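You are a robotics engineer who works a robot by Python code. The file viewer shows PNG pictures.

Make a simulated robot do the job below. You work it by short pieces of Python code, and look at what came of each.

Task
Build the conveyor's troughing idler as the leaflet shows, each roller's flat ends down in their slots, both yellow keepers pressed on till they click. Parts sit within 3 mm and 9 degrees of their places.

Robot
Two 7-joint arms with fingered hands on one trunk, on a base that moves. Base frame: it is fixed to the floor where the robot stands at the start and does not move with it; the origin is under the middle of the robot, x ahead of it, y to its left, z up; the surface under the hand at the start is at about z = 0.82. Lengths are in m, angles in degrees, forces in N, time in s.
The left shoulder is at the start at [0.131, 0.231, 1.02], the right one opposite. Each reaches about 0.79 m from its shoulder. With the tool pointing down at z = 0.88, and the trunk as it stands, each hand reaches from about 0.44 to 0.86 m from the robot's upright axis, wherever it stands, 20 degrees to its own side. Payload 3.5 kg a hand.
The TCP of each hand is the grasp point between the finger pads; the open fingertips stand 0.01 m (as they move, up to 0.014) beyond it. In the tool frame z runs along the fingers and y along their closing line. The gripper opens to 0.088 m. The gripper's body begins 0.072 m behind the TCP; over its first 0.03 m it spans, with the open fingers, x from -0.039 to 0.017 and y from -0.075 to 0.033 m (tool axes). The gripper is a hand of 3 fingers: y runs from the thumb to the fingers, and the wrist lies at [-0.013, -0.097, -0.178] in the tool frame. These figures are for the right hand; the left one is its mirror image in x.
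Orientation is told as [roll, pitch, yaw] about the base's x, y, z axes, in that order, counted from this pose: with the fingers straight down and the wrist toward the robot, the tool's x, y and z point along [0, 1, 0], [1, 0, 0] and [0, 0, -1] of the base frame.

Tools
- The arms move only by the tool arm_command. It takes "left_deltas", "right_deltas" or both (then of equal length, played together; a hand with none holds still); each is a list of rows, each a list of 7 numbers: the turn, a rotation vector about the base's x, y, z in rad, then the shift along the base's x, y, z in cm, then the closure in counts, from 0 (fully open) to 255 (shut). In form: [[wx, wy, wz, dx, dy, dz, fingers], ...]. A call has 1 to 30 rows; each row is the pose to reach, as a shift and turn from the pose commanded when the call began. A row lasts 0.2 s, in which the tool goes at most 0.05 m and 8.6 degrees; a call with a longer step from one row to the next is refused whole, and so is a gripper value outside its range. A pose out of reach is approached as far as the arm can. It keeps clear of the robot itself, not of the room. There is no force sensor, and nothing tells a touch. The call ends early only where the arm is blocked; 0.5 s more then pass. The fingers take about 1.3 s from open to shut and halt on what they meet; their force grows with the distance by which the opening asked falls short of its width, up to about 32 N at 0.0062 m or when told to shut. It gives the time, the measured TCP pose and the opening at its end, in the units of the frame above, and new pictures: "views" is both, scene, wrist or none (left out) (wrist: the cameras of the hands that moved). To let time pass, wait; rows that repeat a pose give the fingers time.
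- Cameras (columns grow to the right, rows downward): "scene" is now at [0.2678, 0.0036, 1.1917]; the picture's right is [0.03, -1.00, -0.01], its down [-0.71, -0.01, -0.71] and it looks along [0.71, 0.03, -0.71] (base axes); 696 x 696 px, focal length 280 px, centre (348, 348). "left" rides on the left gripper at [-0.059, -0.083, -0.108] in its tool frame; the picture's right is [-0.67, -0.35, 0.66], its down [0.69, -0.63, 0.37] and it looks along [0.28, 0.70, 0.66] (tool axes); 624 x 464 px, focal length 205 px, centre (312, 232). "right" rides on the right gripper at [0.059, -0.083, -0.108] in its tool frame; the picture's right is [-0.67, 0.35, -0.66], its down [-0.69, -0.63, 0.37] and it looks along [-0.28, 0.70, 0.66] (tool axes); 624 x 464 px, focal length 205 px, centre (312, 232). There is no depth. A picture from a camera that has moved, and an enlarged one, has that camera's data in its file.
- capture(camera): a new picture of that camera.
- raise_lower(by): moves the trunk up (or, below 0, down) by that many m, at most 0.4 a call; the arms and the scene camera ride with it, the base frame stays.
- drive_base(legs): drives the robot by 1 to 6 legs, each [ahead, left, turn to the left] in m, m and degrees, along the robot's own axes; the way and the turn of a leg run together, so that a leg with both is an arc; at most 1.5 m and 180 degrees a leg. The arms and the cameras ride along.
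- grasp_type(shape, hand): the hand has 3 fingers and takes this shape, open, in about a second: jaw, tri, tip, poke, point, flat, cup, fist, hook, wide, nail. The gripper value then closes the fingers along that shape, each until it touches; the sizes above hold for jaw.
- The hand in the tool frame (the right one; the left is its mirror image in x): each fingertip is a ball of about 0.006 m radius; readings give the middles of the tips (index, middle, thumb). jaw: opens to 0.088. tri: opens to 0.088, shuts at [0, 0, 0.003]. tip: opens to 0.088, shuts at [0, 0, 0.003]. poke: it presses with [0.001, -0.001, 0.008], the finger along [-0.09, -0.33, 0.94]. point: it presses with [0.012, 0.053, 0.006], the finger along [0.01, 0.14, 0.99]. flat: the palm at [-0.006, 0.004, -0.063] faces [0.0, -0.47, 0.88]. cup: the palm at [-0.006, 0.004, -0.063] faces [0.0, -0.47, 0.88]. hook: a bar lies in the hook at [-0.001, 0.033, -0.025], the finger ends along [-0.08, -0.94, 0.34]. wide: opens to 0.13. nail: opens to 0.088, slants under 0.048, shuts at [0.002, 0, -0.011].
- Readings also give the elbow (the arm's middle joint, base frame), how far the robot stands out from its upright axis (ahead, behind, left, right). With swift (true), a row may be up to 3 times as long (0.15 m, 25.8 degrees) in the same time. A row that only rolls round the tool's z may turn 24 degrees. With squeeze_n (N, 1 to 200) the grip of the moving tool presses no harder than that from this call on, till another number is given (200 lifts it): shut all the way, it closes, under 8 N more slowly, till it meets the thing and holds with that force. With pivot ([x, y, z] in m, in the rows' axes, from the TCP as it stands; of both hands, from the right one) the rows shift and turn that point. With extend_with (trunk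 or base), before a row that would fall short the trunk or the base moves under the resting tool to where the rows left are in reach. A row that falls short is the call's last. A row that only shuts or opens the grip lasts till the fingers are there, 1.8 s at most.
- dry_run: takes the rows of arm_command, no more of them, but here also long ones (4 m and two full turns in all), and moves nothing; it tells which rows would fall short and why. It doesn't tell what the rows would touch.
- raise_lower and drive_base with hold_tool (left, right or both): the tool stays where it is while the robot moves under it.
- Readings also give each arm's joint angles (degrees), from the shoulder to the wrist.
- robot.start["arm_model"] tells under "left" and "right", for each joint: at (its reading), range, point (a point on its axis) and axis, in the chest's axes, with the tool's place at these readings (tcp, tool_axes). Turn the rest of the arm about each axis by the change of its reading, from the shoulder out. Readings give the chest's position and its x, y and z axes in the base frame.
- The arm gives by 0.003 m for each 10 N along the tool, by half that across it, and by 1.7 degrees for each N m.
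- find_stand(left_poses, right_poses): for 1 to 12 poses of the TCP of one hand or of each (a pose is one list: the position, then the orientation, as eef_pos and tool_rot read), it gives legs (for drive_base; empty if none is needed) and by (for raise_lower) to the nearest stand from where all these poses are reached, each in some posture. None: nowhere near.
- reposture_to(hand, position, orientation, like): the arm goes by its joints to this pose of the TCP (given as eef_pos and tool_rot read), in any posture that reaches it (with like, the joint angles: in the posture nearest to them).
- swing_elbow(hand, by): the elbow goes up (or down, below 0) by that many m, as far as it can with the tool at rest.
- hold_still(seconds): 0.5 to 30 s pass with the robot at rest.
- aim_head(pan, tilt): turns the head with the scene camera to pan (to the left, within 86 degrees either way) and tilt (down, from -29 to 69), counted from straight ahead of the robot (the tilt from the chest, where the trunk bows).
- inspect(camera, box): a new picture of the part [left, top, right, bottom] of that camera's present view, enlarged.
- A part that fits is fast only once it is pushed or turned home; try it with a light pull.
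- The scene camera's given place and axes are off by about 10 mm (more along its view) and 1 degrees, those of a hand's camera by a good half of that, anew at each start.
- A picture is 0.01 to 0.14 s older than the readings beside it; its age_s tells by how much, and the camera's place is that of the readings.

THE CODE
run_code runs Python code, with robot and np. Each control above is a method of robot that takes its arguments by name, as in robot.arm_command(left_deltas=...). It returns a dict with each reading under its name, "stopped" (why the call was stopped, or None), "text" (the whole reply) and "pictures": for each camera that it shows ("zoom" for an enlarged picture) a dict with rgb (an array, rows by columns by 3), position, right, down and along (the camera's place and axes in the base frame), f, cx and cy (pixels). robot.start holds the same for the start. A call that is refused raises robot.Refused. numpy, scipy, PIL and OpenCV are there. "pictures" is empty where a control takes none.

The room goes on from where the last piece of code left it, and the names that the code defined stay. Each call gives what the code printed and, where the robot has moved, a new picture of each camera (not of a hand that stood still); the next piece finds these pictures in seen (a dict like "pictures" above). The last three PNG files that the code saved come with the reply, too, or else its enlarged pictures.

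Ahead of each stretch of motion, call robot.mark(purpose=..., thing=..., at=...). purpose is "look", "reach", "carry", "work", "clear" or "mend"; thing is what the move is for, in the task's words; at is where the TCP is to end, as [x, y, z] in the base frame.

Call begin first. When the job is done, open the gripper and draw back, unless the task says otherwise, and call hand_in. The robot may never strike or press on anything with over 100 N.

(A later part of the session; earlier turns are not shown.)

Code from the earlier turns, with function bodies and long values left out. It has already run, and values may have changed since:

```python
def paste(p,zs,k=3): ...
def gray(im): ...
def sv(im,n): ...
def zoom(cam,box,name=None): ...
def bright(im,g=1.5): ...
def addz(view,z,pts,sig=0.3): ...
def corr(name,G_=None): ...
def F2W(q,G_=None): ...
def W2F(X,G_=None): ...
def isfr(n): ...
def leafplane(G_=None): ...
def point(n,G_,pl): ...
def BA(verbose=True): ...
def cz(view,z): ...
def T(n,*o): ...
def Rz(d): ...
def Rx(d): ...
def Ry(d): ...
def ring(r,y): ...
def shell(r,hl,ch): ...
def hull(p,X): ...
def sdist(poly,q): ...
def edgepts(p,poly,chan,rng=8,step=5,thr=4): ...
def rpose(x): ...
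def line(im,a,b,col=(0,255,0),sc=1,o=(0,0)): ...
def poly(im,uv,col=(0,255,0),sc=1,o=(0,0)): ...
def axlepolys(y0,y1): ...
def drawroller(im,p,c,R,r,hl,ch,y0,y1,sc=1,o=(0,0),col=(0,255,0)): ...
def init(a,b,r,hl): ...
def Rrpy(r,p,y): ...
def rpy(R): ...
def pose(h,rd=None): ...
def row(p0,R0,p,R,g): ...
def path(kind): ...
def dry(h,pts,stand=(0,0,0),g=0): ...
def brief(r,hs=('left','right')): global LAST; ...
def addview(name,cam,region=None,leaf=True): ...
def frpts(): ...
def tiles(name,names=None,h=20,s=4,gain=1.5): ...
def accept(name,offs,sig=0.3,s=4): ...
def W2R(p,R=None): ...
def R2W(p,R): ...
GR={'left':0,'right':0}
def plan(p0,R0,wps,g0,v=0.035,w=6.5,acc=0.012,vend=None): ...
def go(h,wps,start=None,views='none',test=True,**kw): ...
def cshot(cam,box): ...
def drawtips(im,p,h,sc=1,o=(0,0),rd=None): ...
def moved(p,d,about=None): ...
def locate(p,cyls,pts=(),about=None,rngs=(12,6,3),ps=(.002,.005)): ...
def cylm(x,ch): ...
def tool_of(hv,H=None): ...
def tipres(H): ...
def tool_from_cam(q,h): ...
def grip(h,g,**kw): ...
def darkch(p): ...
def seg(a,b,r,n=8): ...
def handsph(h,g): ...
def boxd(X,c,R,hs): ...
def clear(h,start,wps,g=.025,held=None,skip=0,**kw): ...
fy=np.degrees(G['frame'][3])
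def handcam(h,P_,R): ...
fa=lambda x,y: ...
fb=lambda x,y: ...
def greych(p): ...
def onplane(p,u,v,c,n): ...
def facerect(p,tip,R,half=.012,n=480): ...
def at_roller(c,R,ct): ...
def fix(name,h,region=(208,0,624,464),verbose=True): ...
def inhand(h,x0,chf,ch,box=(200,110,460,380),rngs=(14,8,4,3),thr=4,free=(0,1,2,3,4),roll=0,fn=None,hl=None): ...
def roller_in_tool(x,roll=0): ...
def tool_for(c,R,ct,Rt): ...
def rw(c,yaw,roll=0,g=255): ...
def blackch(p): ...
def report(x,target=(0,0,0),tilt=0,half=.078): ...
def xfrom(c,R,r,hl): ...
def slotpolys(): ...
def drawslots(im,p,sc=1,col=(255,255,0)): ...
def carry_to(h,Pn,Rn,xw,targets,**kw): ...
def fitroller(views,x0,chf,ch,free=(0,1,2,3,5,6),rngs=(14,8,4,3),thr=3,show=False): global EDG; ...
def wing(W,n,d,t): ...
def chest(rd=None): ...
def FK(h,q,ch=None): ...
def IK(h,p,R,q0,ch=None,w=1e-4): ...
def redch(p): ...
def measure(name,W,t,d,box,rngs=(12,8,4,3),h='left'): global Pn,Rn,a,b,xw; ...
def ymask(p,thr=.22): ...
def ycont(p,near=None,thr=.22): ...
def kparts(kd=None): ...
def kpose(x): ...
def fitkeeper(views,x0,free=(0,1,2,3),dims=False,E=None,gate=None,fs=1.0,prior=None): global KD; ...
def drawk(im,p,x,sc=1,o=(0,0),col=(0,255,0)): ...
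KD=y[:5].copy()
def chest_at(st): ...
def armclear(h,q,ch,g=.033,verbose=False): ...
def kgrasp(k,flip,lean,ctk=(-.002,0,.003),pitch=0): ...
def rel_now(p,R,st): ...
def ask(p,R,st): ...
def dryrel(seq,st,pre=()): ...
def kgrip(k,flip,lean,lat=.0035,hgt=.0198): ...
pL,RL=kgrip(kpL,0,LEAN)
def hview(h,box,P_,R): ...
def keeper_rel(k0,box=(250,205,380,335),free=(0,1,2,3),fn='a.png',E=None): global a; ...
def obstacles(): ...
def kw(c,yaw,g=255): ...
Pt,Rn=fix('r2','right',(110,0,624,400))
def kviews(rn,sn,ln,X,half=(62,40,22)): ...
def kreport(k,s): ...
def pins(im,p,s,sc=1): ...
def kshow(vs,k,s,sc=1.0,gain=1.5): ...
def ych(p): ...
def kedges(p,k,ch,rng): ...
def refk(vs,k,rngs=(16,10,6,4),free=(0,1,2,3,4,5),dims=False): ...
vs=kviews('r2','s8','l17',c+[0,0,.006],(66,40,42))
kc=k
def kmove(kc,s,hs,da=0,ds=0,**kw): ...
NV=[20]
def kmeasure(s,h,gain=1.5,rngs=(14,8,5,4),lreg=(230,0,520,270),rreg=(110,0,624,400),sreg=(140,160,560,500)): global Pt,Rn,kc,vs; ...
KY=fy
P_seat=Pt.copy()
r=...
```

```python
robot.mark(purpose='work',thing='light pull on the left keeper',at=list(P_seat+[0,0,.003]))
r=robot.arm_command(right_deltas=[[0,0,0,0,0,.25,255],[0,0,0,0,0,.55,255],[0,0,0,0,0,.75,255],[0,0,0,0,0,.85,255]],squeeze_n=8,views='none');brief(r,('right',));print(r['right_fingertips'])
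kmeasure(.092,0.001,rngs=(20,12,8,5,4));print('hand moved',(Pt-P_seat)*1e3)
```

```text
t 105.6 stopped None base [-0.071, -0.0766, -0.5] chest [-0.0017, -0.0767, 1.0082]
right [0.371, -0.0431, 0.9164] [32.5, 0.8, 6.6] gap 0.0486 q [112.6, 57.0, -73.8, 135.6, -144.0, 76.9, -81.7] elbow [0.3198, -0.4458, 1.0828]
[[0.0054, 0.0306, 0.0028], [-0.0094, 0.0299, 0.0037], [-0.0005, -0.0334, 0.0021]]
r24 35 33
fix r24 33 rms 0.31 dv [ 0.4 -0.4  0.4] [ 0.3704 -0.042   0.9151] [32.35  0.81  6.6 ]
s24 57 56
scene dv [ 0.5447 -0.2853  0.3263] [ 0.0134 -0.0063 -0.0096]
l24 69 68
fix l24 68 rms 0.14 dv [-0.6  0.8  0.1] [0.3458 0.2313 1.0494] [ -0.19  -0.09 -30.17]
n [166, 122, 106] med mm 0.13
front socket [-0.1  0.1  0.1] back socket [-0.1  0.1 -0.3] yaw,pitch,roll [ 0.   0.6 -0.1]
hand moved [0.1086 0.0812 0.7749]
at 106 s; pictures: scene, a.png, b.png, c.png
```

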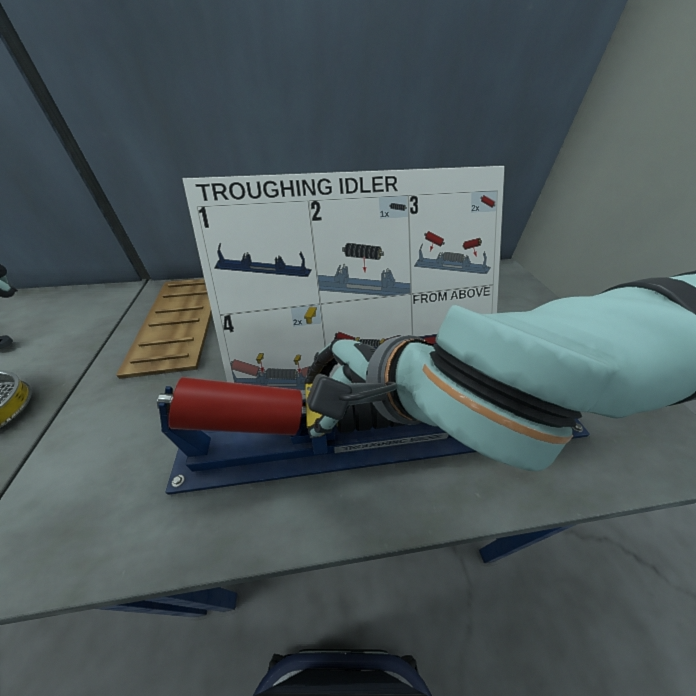

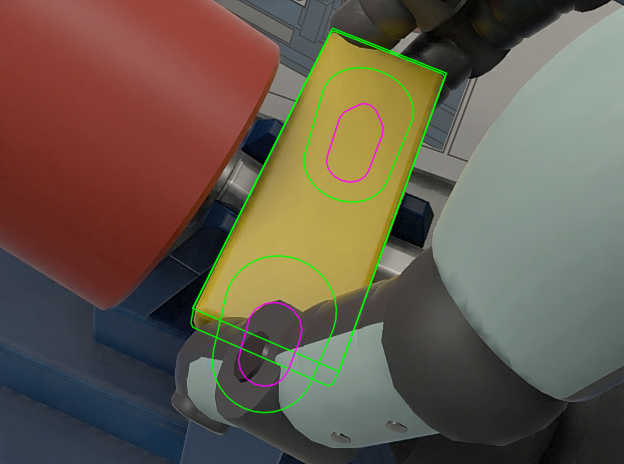

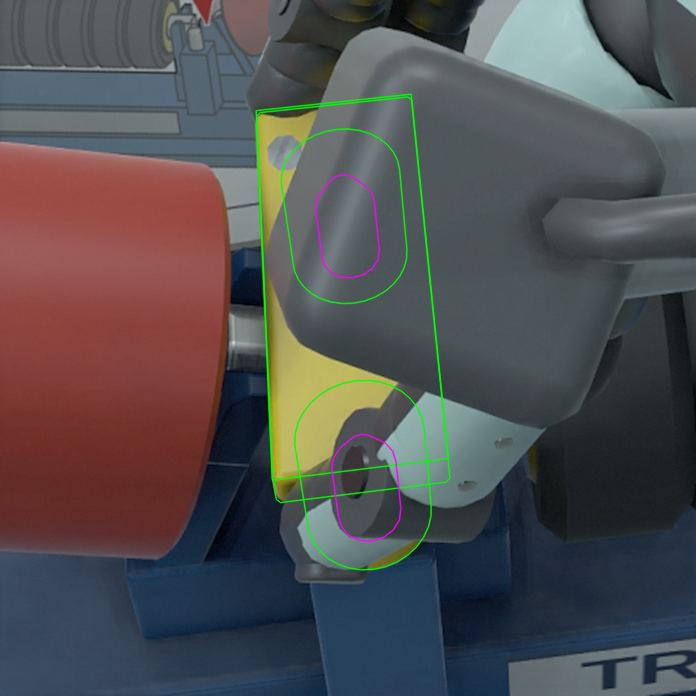

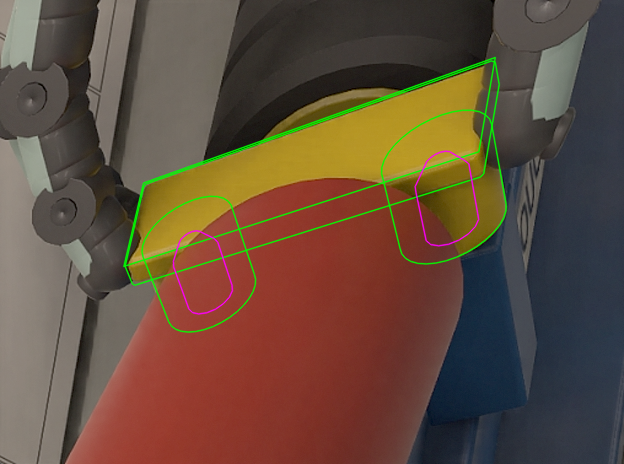

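```python
r=robot.arm_command(right_deltas=[[0,0,0,0,0,.1,255],[0,0,0,0,0,.2,255]],views='none');brief(r,('right',));print(r['right_fingertips'])
kmeasure(.092,0.001,rngs=(20,12,8,5,4));print('hand moved',(Pt-P_seat)*1e3)
import os
for f_ in('a.png','b.png'): os.remove(f_)
```

```text
t 106.4 stopped None base [-0.071, -0.0766, -0.5] chest [-0.0016, -0.0769, 1.0084]
right [0.3698, -0.0441, 0.9186] [32.3, 0.7, 6.6] gap 0.0485 q [112.9, 56.9, -73.7, 135.6, -143.8, 77.1, -81.7] elbow [0.3207, -0.4429, 1.0858]
[[0.0054, 0.0306, 0.0028], [-0.0094, 0.0299, 0.0037], [-0.0005, -0.0334, 0.0021]]
r25 35 33
fix r25 33 rms 0.28 dv [-0.6  0.5  0.9] [ 0.3698 -0.0417  0.9172] [32.38  0.76  6.59]
s25 57 56
scene dv [ 0.5143 -0.2076  0.1706] [ 0.0114 -0.0046 -0.0098]
l25 69 68
fix l25 68 rms 0.15 dv [-0.6  0.9 -0.1] [0.3459 0.2311 1.0494] [ -0.18  -0.07 -30.17]
n [166, 105, 132] med mm 0.13
front socket [-0.3 -0.2  2.1] back socket [-0.3  0.4  2.2] yaw,pitch,roll [ 0.8 -0.1 -0. ]
hand moved [-0.4824  0.3658  2.9058]
at 106 s; pictures: scene, c.png
```

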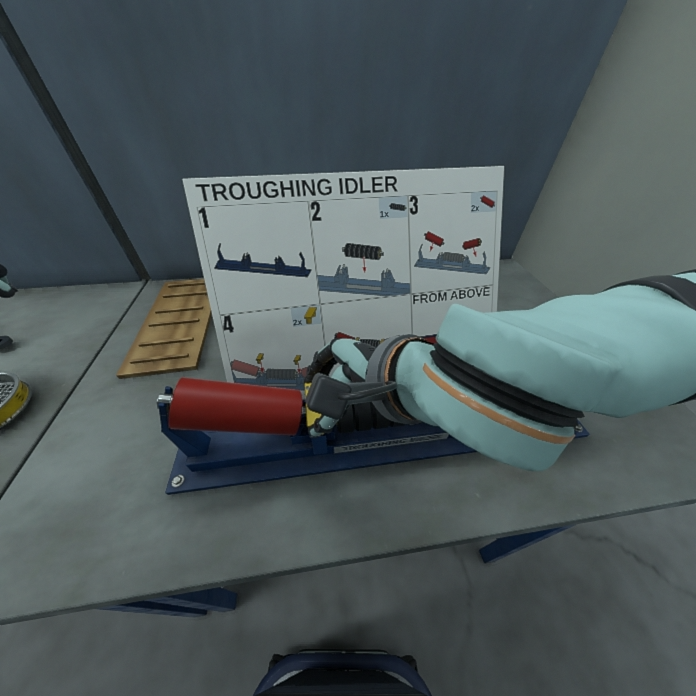

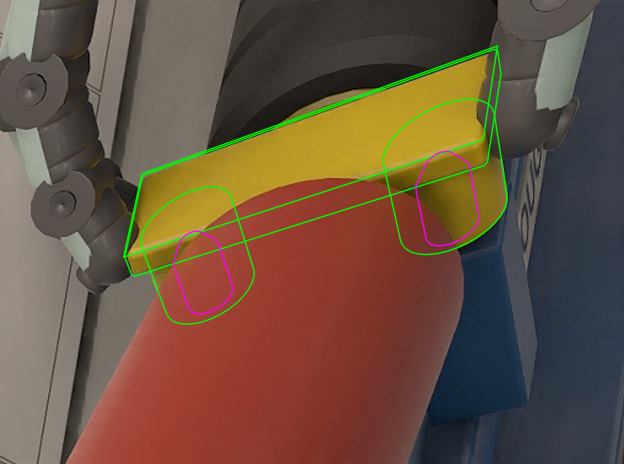

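```python
robot.mark(purpose='mend',thing='left keeper: lift clear and press home again',at=list(P_seat))
r=robot.arm_command(right_deltas=[[0,0,0,0,0,.4,255],[0,0,0,0,0,1.1,255],[0,0,0,0,0,1.55,255]],squeeze_n=14,views='none');brief(r,('right',));print(r['right_fingertips'])
kmeasure(.092,0.018,rngs=(24,14,8,5,4));print('hand moved',(Pt-P_seat)*1e3,'hand over keeper',(Pt-kc[:3])*1e3)
for f_ in('a.png',): os.remove(f_)
```

```text
t 107.2 stopped None base [-0.071, -0.0766, -0.5] chest [-0.0022, -0.0767, 1.0084]
right [0.3695, -0.0421, 0.9343] [32.4, 0.7, 6.7] gap 0.0483 q [114.6, 57.4, -72.2, 134.7, -140.3, 77.3, -83.2] elbow [0.3192, -0.4442, 1.0932]
[[0.0055, 0.0289, 0.0034], [-0.0085, 0.0284, 0.0028], [-0.0007, -0.0333, 0.0015]]
r26 37 37
fix r26 37 rms 0.32 dv [-0.5 -1.3  1.4] [ 0.3698 -0.0406  0.9333] [32.37  0.72  6.69]
s26 53 52
scene dv [ 0.5089 -0.2556  0.3399] [ 0.0136 -0.0016 -0.0115]
l26 67 66
fix l26 66 rms 0.14 dv [-0.6  0.9  0.1] [0.3456 0.2314 1.0493] [ -0.18  -0.09 -30.16]
n [164, 99, 245] med mm 0.12
front socket [-0.9  1.8 19.1] back socket [-0.9  2.  18.9] yaw,pitch,roll [0.3 0.3 0.4]
hand moved [-0.4891  1.5262 18.9771] hand over keeper [ 1.9254  1.732  20.9956]
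at 107 s; pictures: scene, right, b.png, c.png
```

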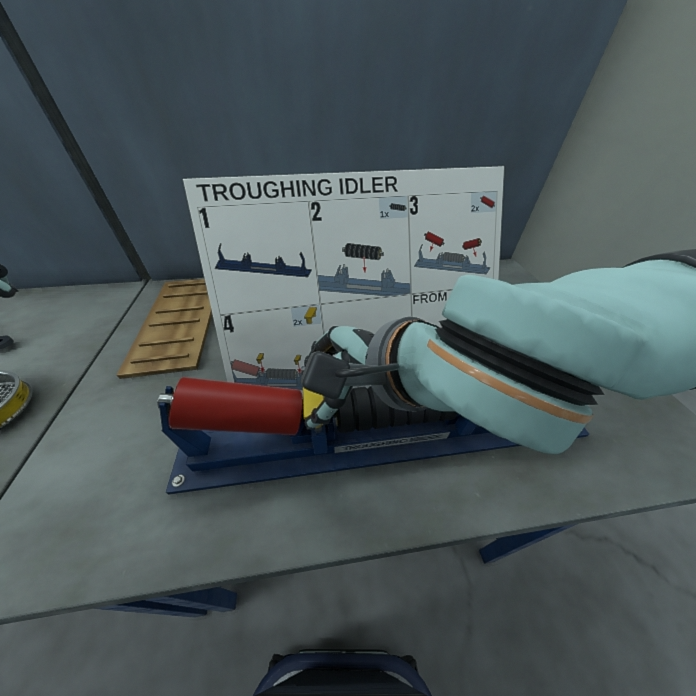

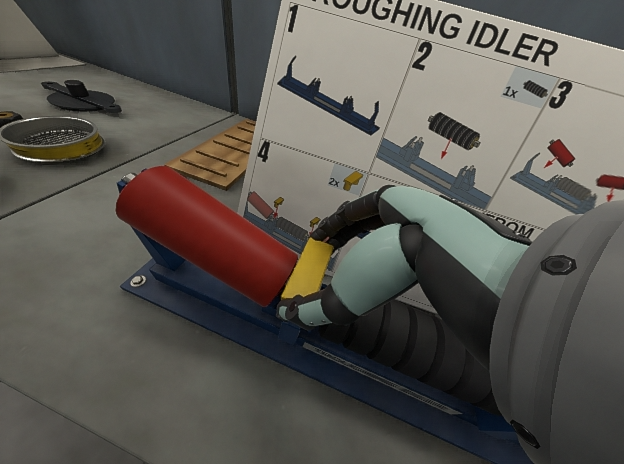

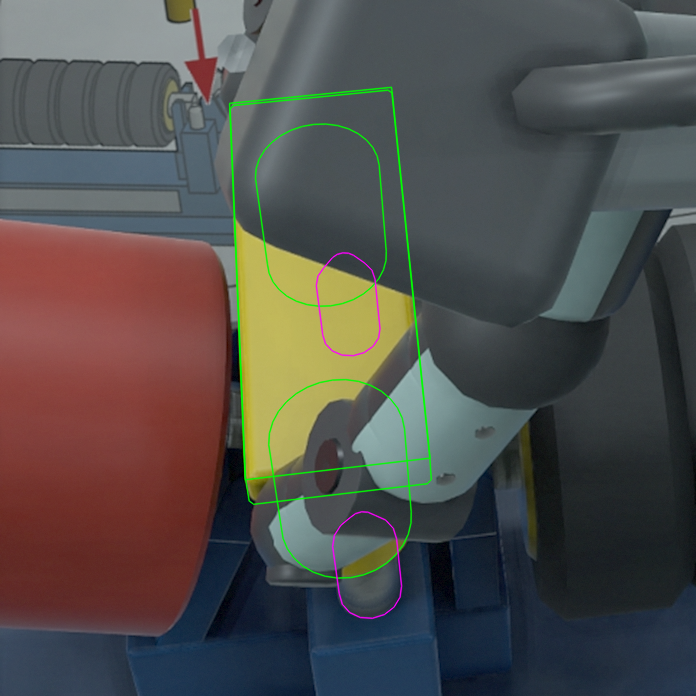

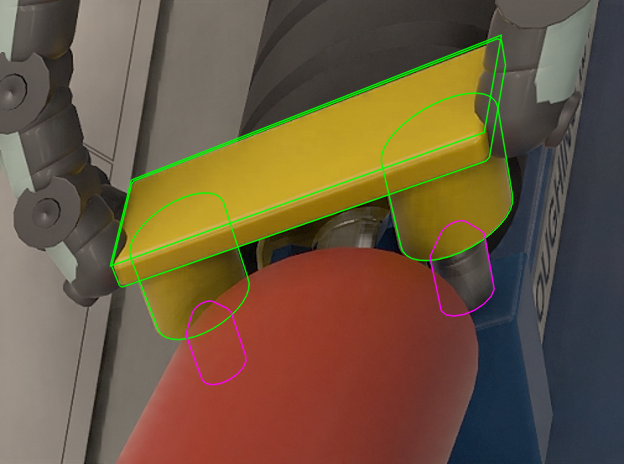

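```python
robot.mark(purpose='work',thing='press the yellow keeper home on the left pins',at=list(P_seat))
H0=(Pt-kc[:3])[2]
r=kmove(kc,.092,[.0168,.013,.006,0.0],da=0,ds=-.0003,v=.005,acc=.003,vend=.003)
kmeasure(.092,0.001,rngs=(20,12,8,5,4));print('hand over keeper',(Pt-kc[:3])*1e3,H0*1e3);P_seat=Pt.copy()
if abs(W2F(kc[:3])[2]-.0733)<.002:
    r=robot.arm_command(right_deltas=[[0,0,0,0,0,-.15,255],[0,0,0,0,0,-.45,255],[0,0,0,0,0,-.8,255],[0,0,0,0,0,-1.1,255],[0,0,0,0,0,-1.3,255]],squeeze_n=32,views='none');brief(r,('right',));print(r['right_fingertips'])
    kmeasure(.092,0,rngs=(12,8,5,4));print('hand moved',(Pt-P_seat)*1e3,'hand over keeper',(Pt-kc[:3])*1e3)
os.remove('b.png')
```

```text
rows 5
t 108.5 stopped None base [-0.071, -0.0766, -0.5] chest [-0.0018, -0.0773, 1.0074]
right [0.3717, -0.0456, 0.9156] [32.4, 0.4, 6.7] gap 0.0483 q [112.3, 57.2, -73.9, 135.8, -144.5, 76.8, -81.8] elbow [0.318, -0.4447, 1.0826]
r27 34 33
fix r27 33 rms 0.29 dv [-0.3 -1.7  0.4] [ 0.371  -0.0432  0.915 ] [32.33  0.3   6.72]
s27 58 56
scene dv [ 0.509  -0.3021  0.3645] [ 0.0069 -0.0036 -0.009 ]
l27 69 68
fix l27 68 rms 0.15 dv [-0.6  0.9  0. ] [0.3456 0.2314 1.0493] [ -0.19  -0.09 -30.17]
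n [166, 125, 123] med mm 0.13
front socket [ 0.1 -0.2  1.2] back socket [ 0.1 -0.4  1.1] yaw,pitch,roll [-0.2  0.   0.7]
hand over keeper [ 1.8298  1.2277 20.5956] 20.995617377565946
t 109.9 stopped None base [-0.071, -0.0766, -0.5] chest [-0.0045, -0.0772, 1.0087]
right [0.3708, -0.0453, 0.9105] [32.6, -0.4, 6.6] gap 0.0399 q [111.3, 57.0, -74.6, 136.1, -146.9, 76.5, -80.9] elbow [0.3211, -0.4459, 1.0749]
[[0.0066, 0.0295, 0.0032], [-0.0086, 0.027, 0.0026], [0.0028, -0.0319, 0.002]]
r28 32 30
fix r28 30 rms 0.31 dv [-0.4 -0.2  0.4] [ 0.3709 -0.0436  0.9095] [32.64 -0.3   6.62]
s28 59 57
scene dv [ 0.5293 -0.2406  0.186 ] [ 0.0136 -0.0012 -0.0107]
l28 69 68
fix l28 68 rms 0.15 dv [-0.4 -0.5  0.8] [0.3449 0.2311 1.0492] [ -0.15  -0.08 -30.15]
n [176, 147, 104] med mm 0.13
front socket [-0.2  0.4  0.3] back socket [-0.2  0.2 -0.2] yaw,pitch,roll [-0.2  0.7  0.5]
hand moved [-0.0839 -0.4354 -5.4907] hand over keeper [ 2.0858  0.2549 16.2217]
at 110 s; pictures: scene, right, a.png, c.png
```

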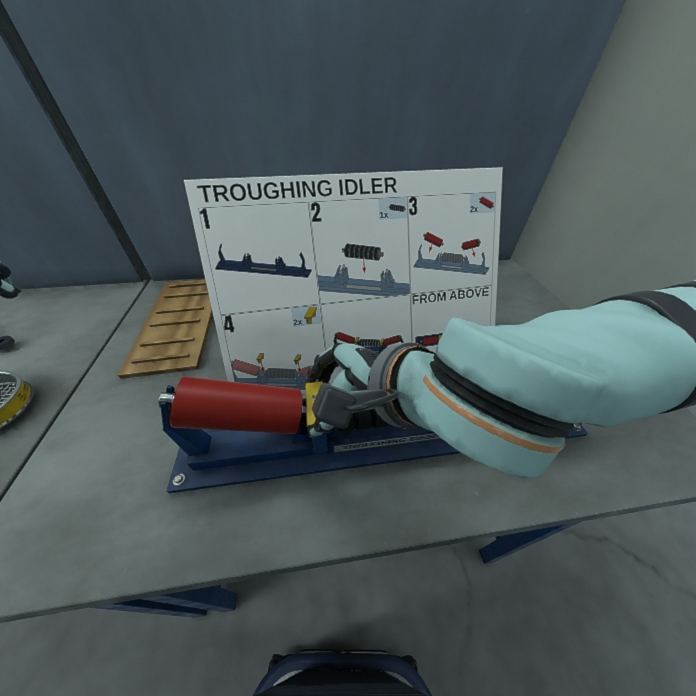

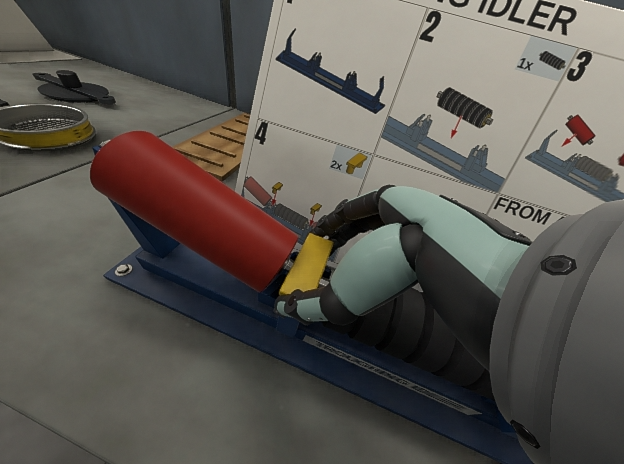

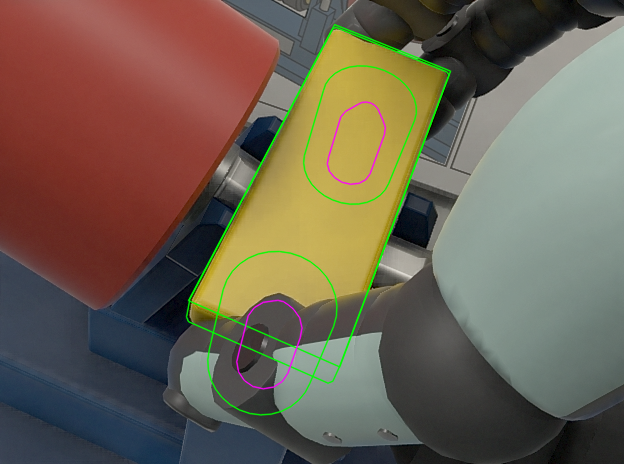

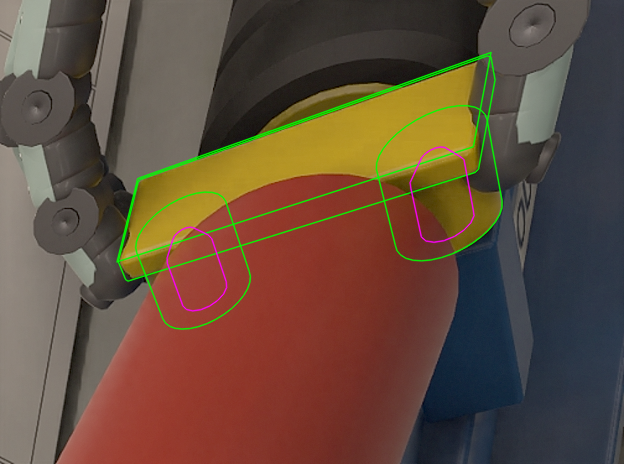

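```python
robot.mark(purpose='work',thing='light pull on the left keeper',at=list(P_seat+[0,0,.001]))
zfree=.9013
def pull(dz,sq=None,s=.092,**kw):
    global zfree
    n=max(1,int(np.ceil(abs(dz)/.0035)));r=robot.arm_command(right_deltas=[[0,0,0,0,0,dz*100*(i+1)/n,255] for i in range(n)],views='none',**({'squeeze_n':sq} if sq else {}));brief(r,());print(r['right_finger_gap'],r['right_fingertips']);zfree+=dz
    kmeasure(s,0.0005,rngs=(16,10,6,4),**kw);print('free z',round(zfree,4),'hand z',Pt[2].round(4),'hand over keeper',(Pt-kc[:3])*1e3)
    os.remove('b.png');os.remove('a.png')
pull(.0095,8)
```

```text
t 110.9 stopped None base [-0.071, -0.0766, -0.5] chest [-0.0012, -0.078, 1.0075]
0.0479 [[0.006, 0.028, 0.0028], [-0.0087, 0.0263, 0.0036], [-0.0002, -0.0338, 0.003]]
r29 35 33
fix r29 33 rms 0.4 dv [-1.2 -0.2  0.7] [ 0.372  -0.0431  0.912 ] [32.31  0.15  6.63]
s29 58 56
scene dv [ 0.4636 -0.2468  0.2424] [ 0.0117 -0.0072 -0.0145]
l29 69 67
fix l29 67 rms 0.15 dv [ 0.1 -0.5  0.3] [0.3455 0.2311 1.0498] [ -0.17  -0.08 -30.18]
n [179, 125, 111] med mm 0.13
front socket [-0.2  0.5  0.4] back socket [-0.2  0.4 -0.2] yaw,pitch,roll [-0.2  0.7  1. ]
free z 0.9108 hand z 0.912 hand over keeper [ 3.2453  0.6118 18.63  ]
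at 111 s; pictures: scene, right, c.png
```

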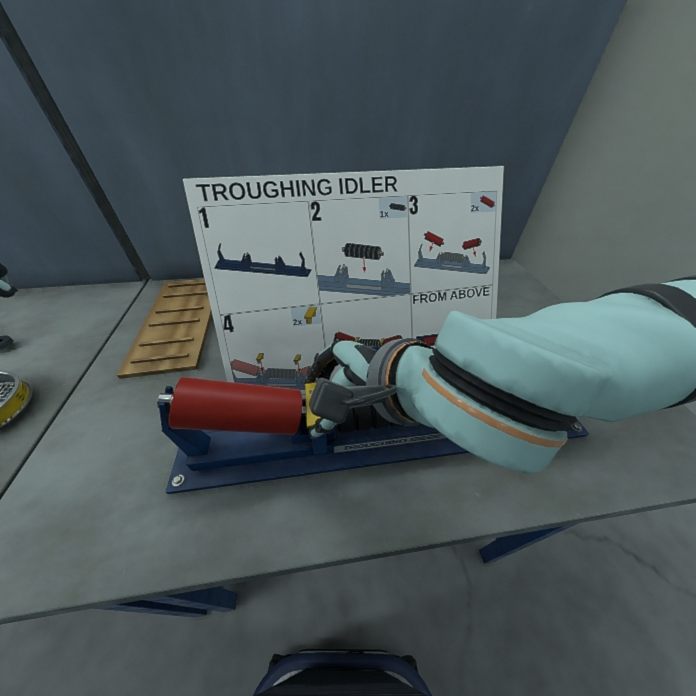

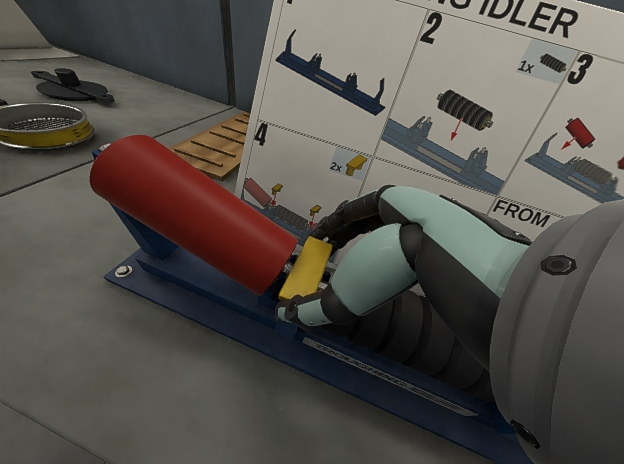

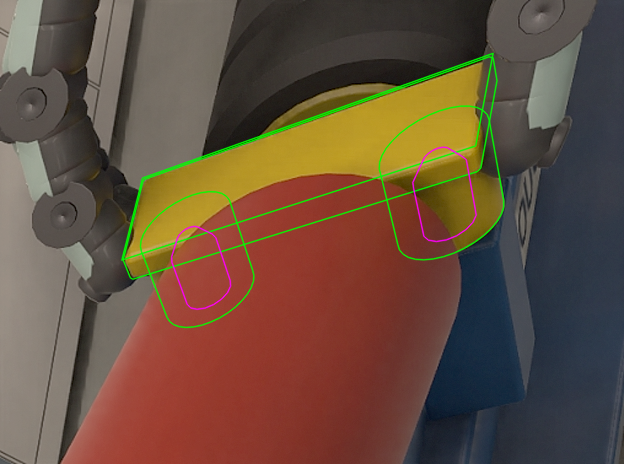

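```python
pull(.0034)
```

```text
t 111.4 stopped None base [-0.071, -0.0766, -0.5] chest [-0.0007, -0.0781, 1.0075]
0.048 [[0.0048, 0.0291, 0.0022], [-0.0097, 0.0272, 0.0035], [-0.0002, -0.0338, 0.003]]
r30 35 33
fix r30 33 rms 0.28 dv [-0.2 -1.8  0.6] [ 0.3719 -0.0429  0.913 ] [32.26  0.28  6.64]
s30 57 56
scene dv [ 0.4636 -0.2244  0.2611] [ 0.0107 -0.0019 -0.0118]
l30 69 67
fix l30 67 rms 0.15 dv [ 0.2 -0.5  0.4] [0.3459 0.2309 1.0496] [ -0.18  -0.05 -30.18]
n [175, 132, 111] med mm 0.13
front socket [-0.1  0.3  0.3] back socket [-0.1  0.1 -0.2] yaw,pitch,roll [-0.2  0.7  0.3]
free z 0.9142 hand z 0.913 hand over keeper [ 3.0036  1.0927 19.6255]
at 111 s; pictures: scene, c.png
```

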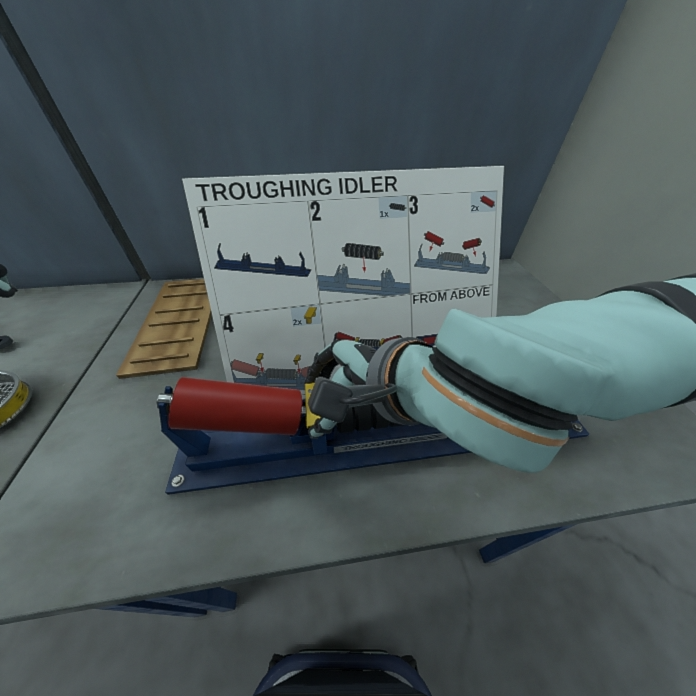

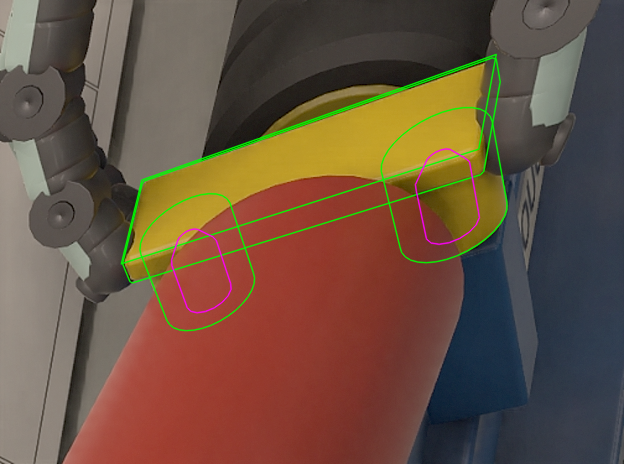

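```python
pull(.002)
```

```text
t 111.9 stopped None base [-0.071, -0.0766, -0.5] chest [-0.0012, -0.077, 1.0082]
0.0483 [[0.0048, 0.0291, 0.0022], [-0.0097, 0.0272, 0.0035], [0.0001, -0.0336, 0.0013]]
r31 35 33
fix r31 33 rms 0.24 dv [ 0.1 -0.3  1.3] [ 0.3717 -0.0424  0.9143] [32.23  0.37  6.61]
s31 58 56
scene dv [ 0.5085 -0.2645  0.3265] [ 0.0108 -0.0036 -0.011 ]
l31 69 69
fix l31 69 rms 0.15 dv [0.4 0.7 0.8] [0.346  0.2313 1.0495] [ -0.19  -0.05 -30.16]
n [170, 129, 110] med mm 0.13
front socket [-0.1  0.1  0.3] back socket [-0.1 -0.1 -0.3] yaw,pitch,roll [-0.3  0.8 -0.4]
free z 0.9162 hand z 0.9143 hand over keeper [ 2.837   1.7262 20.9369]
at 112 s; pictures: scene, c.png
```

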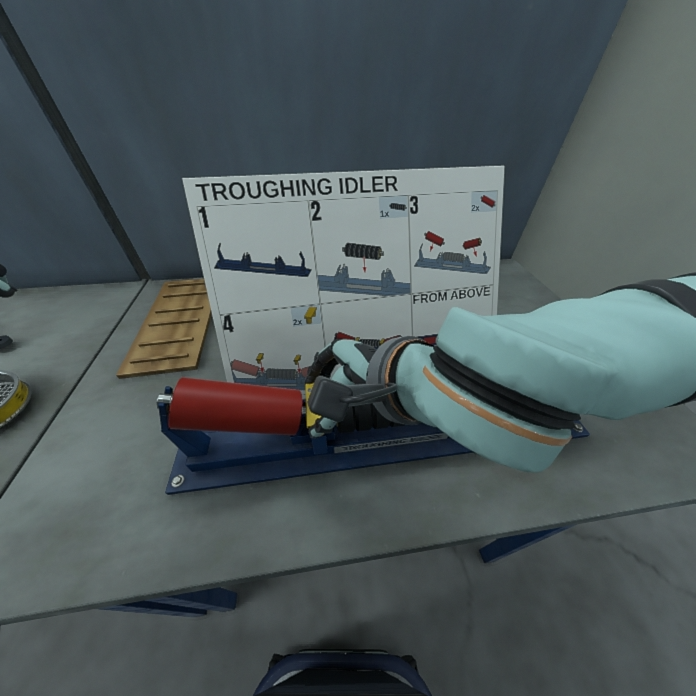

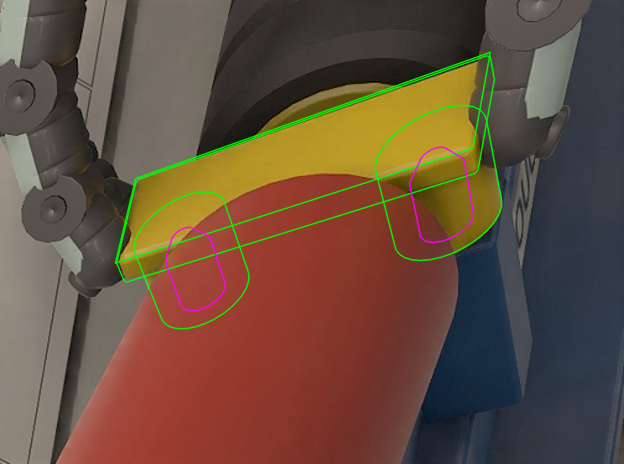

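```python
robot.mark(purpose='clear',thing='left keeper',at=list(Pt+[0,-.02,.05]))
r=grip('right',48,squeeze_n=12)
kmeasure(.092,0.0,rngs=(12,8,5,4));print('free z',round(zfree,4),'hand z',Pt[2].round(4));os.remove('b.png')
```

```text
t 113.1 stopped None base [-0.071, -0.0766, -0.5] chest [-0.0009, -0.0762, 1.0088]
right [0.3724, -0.0441, 0.9185] [32.4, 0.5, 6.6] gap 0.0719 q [112.6, 57.2, -73.7, 135.5, -144.1, 76.8, -82.1] elbow [0.319, -0.4468, 1.084]
[[0.0049, 0.0414, 0.003], [-0.009, 0.0427, 0.0032], [-0.0002, -0.0432, 0.0034]]
r32 34 32
fix r32 32 rms 0.31 dv [ 0.6 -1.3  1.5] [ 0.3721 -0.0429  0.917 ] [32.3   0.36  6.62]
s32 56 56
scene dv [ 0.5204 -0.2958  0.3076] [ 0.0151 -0.0032 -0.0094]
l32 68 68
fix l32 68 rms 0.15 dv [0.4 0.7 0.9] [0.3457 0.2313 1.0495] [ -0.18  -0.07 -30.16]
n [187, 128, 155] med mm 0.13
front socket [0.  0.4 1.5] back socket [ 0.  -0.1  1.1] yaw,pitch,roll [-0.6  0.6  0.4]
free z 0.9162 hand z 0.917
at 113 s; pictures: scene, right, a.png, c.png
```

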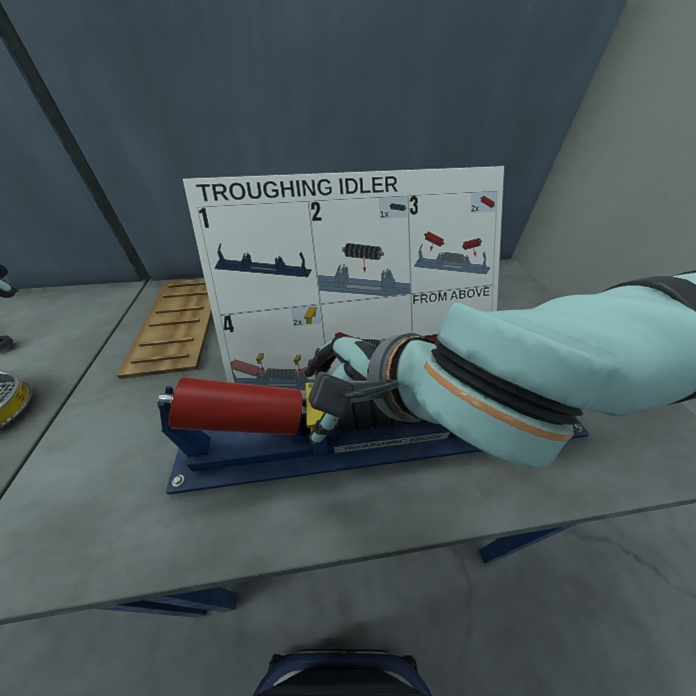

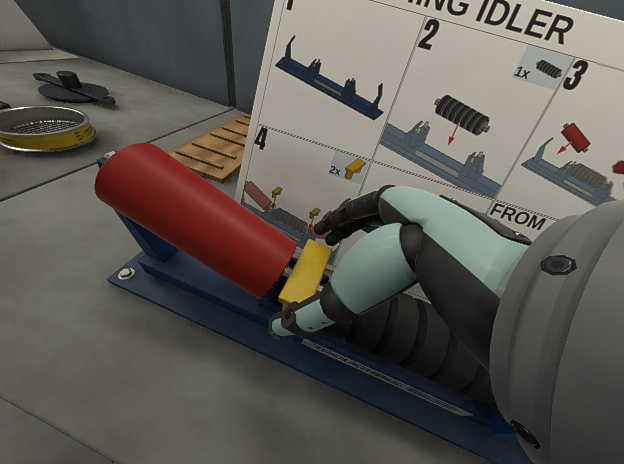

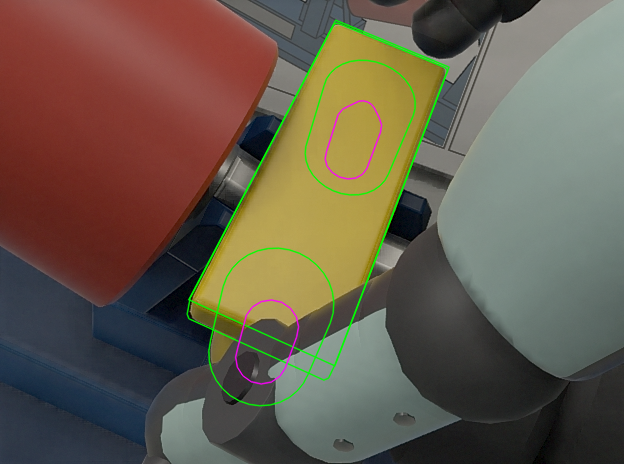

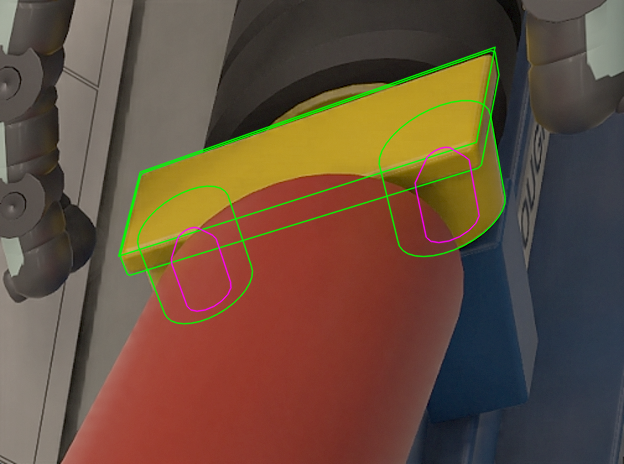

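```python
robot.mark(purpose='mend',thing='left keeper: lift clear and press home again',at=list(P_seat))
r=robot.arm_command(right_deltas=[[0,0,0,-.08,0,-.08,60],[0,0,0,-.08,0,-.08,255],[0,0,0,-.08,0,.3,255],[0,0,0,-.08,-.05,1.1,255],[0,0,0,-.08,-.1,1.65,255]],squeeze_n=12,views='none');GR['right']=255;brief(r,('right',));print(r['right_fingertips'])
kmeasure(.092,0.018,rngs=(24,14,8,5,4));print('hand over keeper',(Pt-kc[:3])*1e3);os.remove('a.png')
```

```text
t 115.0 stopped None base [-0.071, -0.0766, -0.5] chest [-0.001, -0.0762, 1.0088]
right [0.3707, -0.0452, 0.9338] [32.4, 0.5, 6.6] gap 0.0497 q [114.3, 58.1, -72.1, 135.3, -140.7, 77.3, -83.4] elbow [0.3178, -0.4481, 1.0942]
[[0.0052, 0.0311, 0.0044], [-0.0085, 0.0306, 0.0031], [0.0002, -0.0321, 0.0034]]
r33 38 38
fix r33 38 rms 0.29 dv [-1.  -0.4  1. ] [ 0.3701 -0.0444  0.9329] [32.28  0.38  6.63]
s33 52 52
scene dv [ 0.5121 -0.3253  0.2985] [ 0.016  -0.0021 -0.0106]
l33 67 67
fix l33 67 rms 0.15 dv [0.4 0.8 0.9] [0.3456 0.2313 1.0495] [ -0.18  -0.07 -30.16]
n [174, 144, 251] med mm 0.12
front socket [ 0.6 -0.2 19.1] back socket [ 0.6 -0.4 19.1] yaw,pitch,roll [-0.2  0.  -0. ]
hand over keeper [ 0.4716 -0.0406 20.5083]
at 115 s; pictures: scene, right, b.png, c.png
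```

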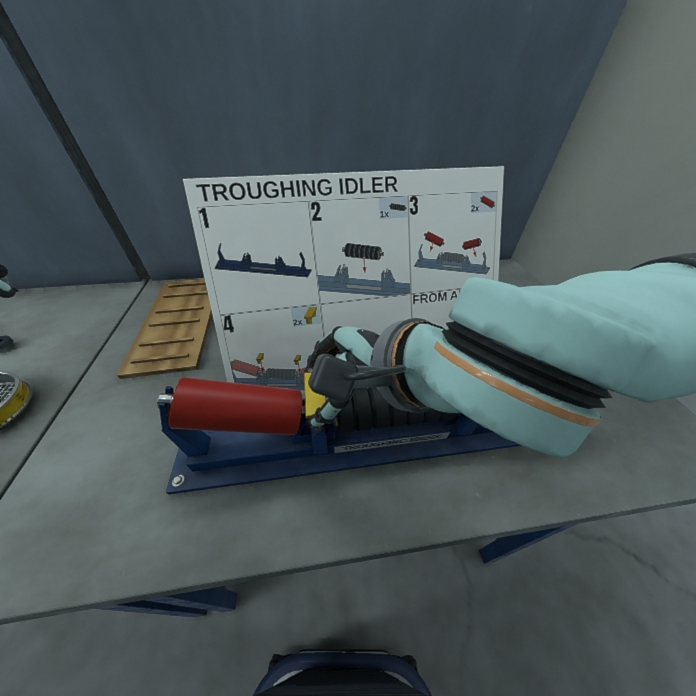

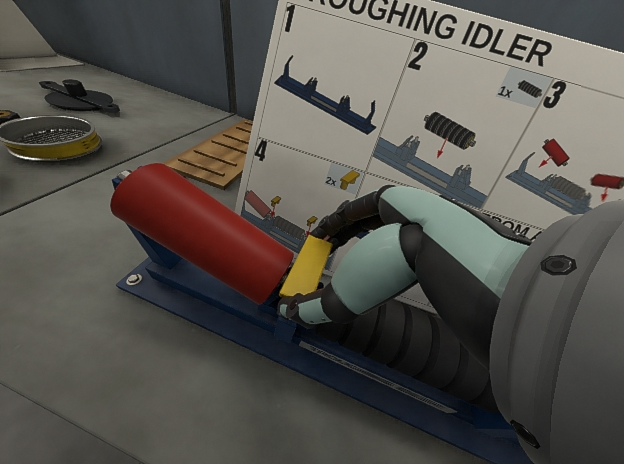

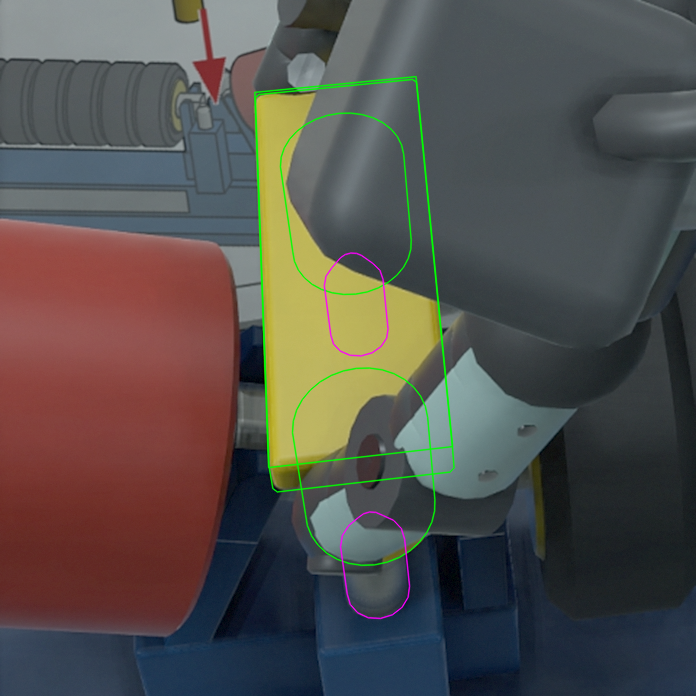

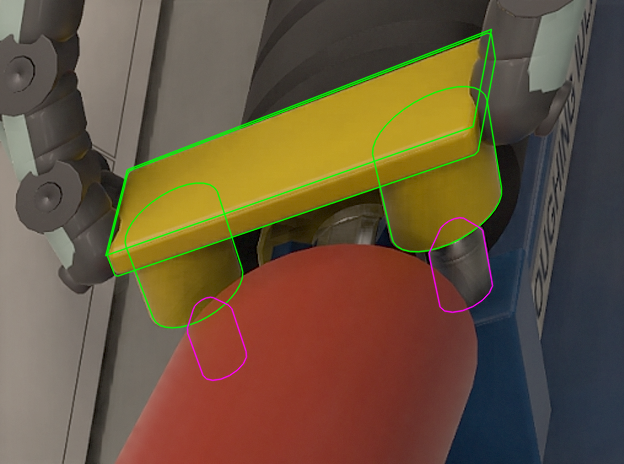

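```python
robot.mark(purpose='work',thing='press the yellow keeper home on the left pins',at=list(P_seat))
H0=(Pt-kc[:3])[2];z0_=Pt[2];h0_=W2F(kc[:3])[2]-.0733
r=kmove(kc,.092,[.016,.008,0.0,-.0075],da=0,ds=-.0001,v=.005,acc=.003,vend=.0015,squeeze_n=20)
zfree=z0_-h0_-.0075
kmeasure(.092,0.0,rngs=(16,10,6,4));print('free z',round(zfree,4),'hand z',Pt[2].round(4),'hand over keeper',(Pt-kc[:3])*1e3,H0*1e3);os.remove('b.png');os.remove('a.png')
```

```text
rows 6
t 116.6 stopped None base [-0.071, -0.0766, -0.5] chest [-0.0024, -0.0778, 1.0078]
right [0.3695, -0.0462, 0.9121] [32.4, -0.1, 6.7] gap 0.0452 q [111.5, 57.3, -74.3, 136.4, -146.2, 76.8, -81.2] elbow [0.323, -0.4467, 1.0774]
r34 33 31
fix r34 31 rms 0.28 dv [-0.2 -0.4  1.3] [ 0.3692 -0.0446  0.9108] [32.49 -0.09  6.7 ]
s34 59 57
scene dv [ 0.4374 -0.2233  0.2867] [ 0.0153  0.0002 -0.0092]
l34 69 69
fix l34 69 rms 0.16 dv [ 1.1  0.1 -0.1] [0.3451 0.2311 1.0494] [ -0.17  -0.08 -30.18]
n [178, 142, 111] med mm 0.13
front socket [-0.1  0.5  0.4] back socket [-0.1  0.3 -0.2] yaw,pitch,roll [-0.3  0.7  0.8]
free z 0.9063 hand z 0.9108 hand over keeper [ 0.4318 -0.8512 17.4362] 20.50829356374617
at 117 s; pictures: scene, right, c.png
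```

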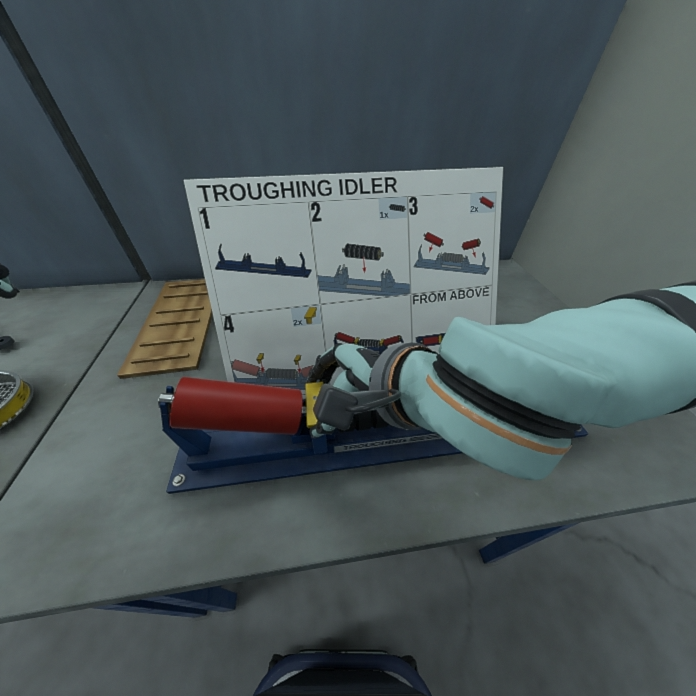

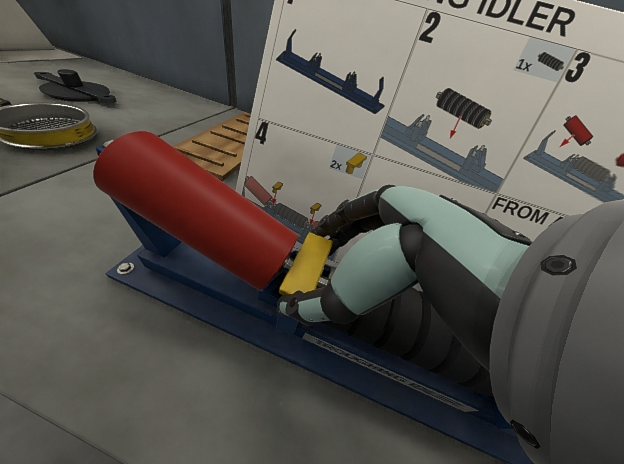

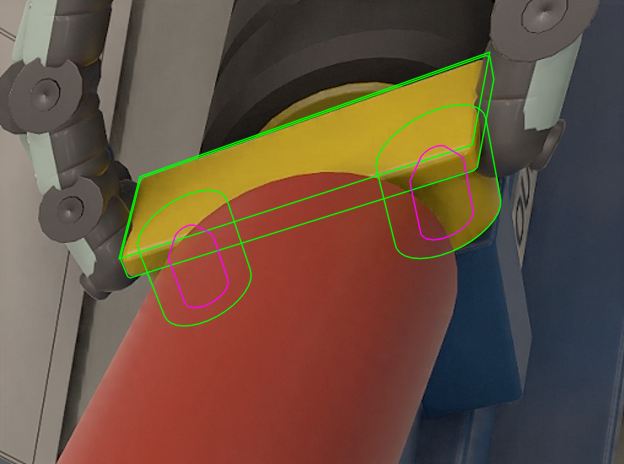

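```python
robot.mark(purpose='work',thing='light pull on the left keeper',at=list(Pt+[0,0,.002]))
pull(.0069,6)
```

```text
t 117.4 stopped None base [-0.071, -0.0766, -0.5] chest [-0.0011, -0.0768, 1.0088]
0.0493 [[0.006, 0.0311, 0.004], [-0.0096, 0.0287, 0.003], [0.0001, -0.0317, 0.0022]]
r35 34 33
fix r35 33 rms 0.31 dv [-0.7  0.   0.4] [ 0.3695 -0.0446  0.9134] [32.29  0.39  6.56]
s35 59 57
scene dv [ 0.5107 -0.2534  0.2906] [ 0.0067 -0.0035 -0.0166]
l35 69 68
fix l35 68 rms 0.15 dv [ 0.6  0.3 -0.1] [0.3459 0.2314 1.0494] [ -0.2   -0.08 -30.19]
n [178, 133, 116] med mm 0.13
front socket [-0.   0.4  0.3] back socket [-0.   0.2 -0.2] yaw,pitch,roll [-0.2  0.7  0.6]
free z 0.9132 hand z 0.9134 hand over keeper [ 0.6277 -0.8251 20.0144]
at 117 s; pictures: scene, right, c.png
```

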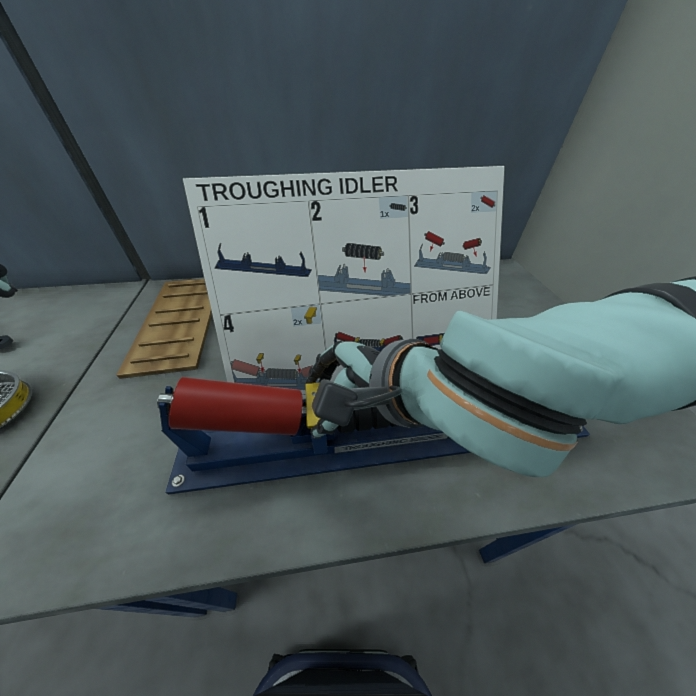

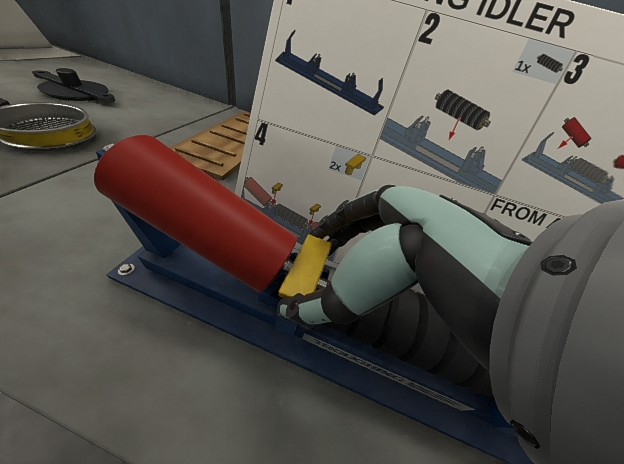

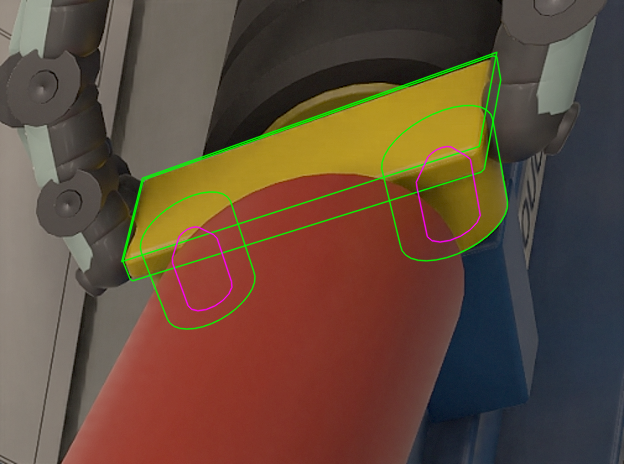

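```python
pull(.0012)
```

```text
t 118.1 stopped None base [-0.071, -0.0766, -0.5] chest [-0.0014, -0.0769, 1.009]
0.0489 [[0.0055, 0.0311, 0.0034], [-0.0095, 0.0289, 0.0036], [-0.0007, -0.0315, 0.0022]]
r36 34 33
fix r36 33 rms 0.26 dv [-0.3 -0.7 -0.1] [ 0.3695 -0.0445  0.915 ] [32.29  0.3   6.59]
s36 59 57
scene dv [ 0.575  -0.2744  0.242 ] [ 0.0038 -0.0079 -0.013 ]
l36 69 68
fix l36 68 rms 0.15 dv [ 0.6  0.3 -0.2] [0.3456 0.2313 1.0496] [ -0.17  -0.1  -30.18]
n [180, 134, 141] med mm 0.14
front socket [-0.   0.   1.9] back socket [-0.   0.6  1.8] yaw,pitch,roll [0.8 0.1 1.4]
free z 0.9144 hand z 0.915 hand over keeper [ 0.501  -0.6287 19.7831]
at 118 s; pictures: scene, c.png
```

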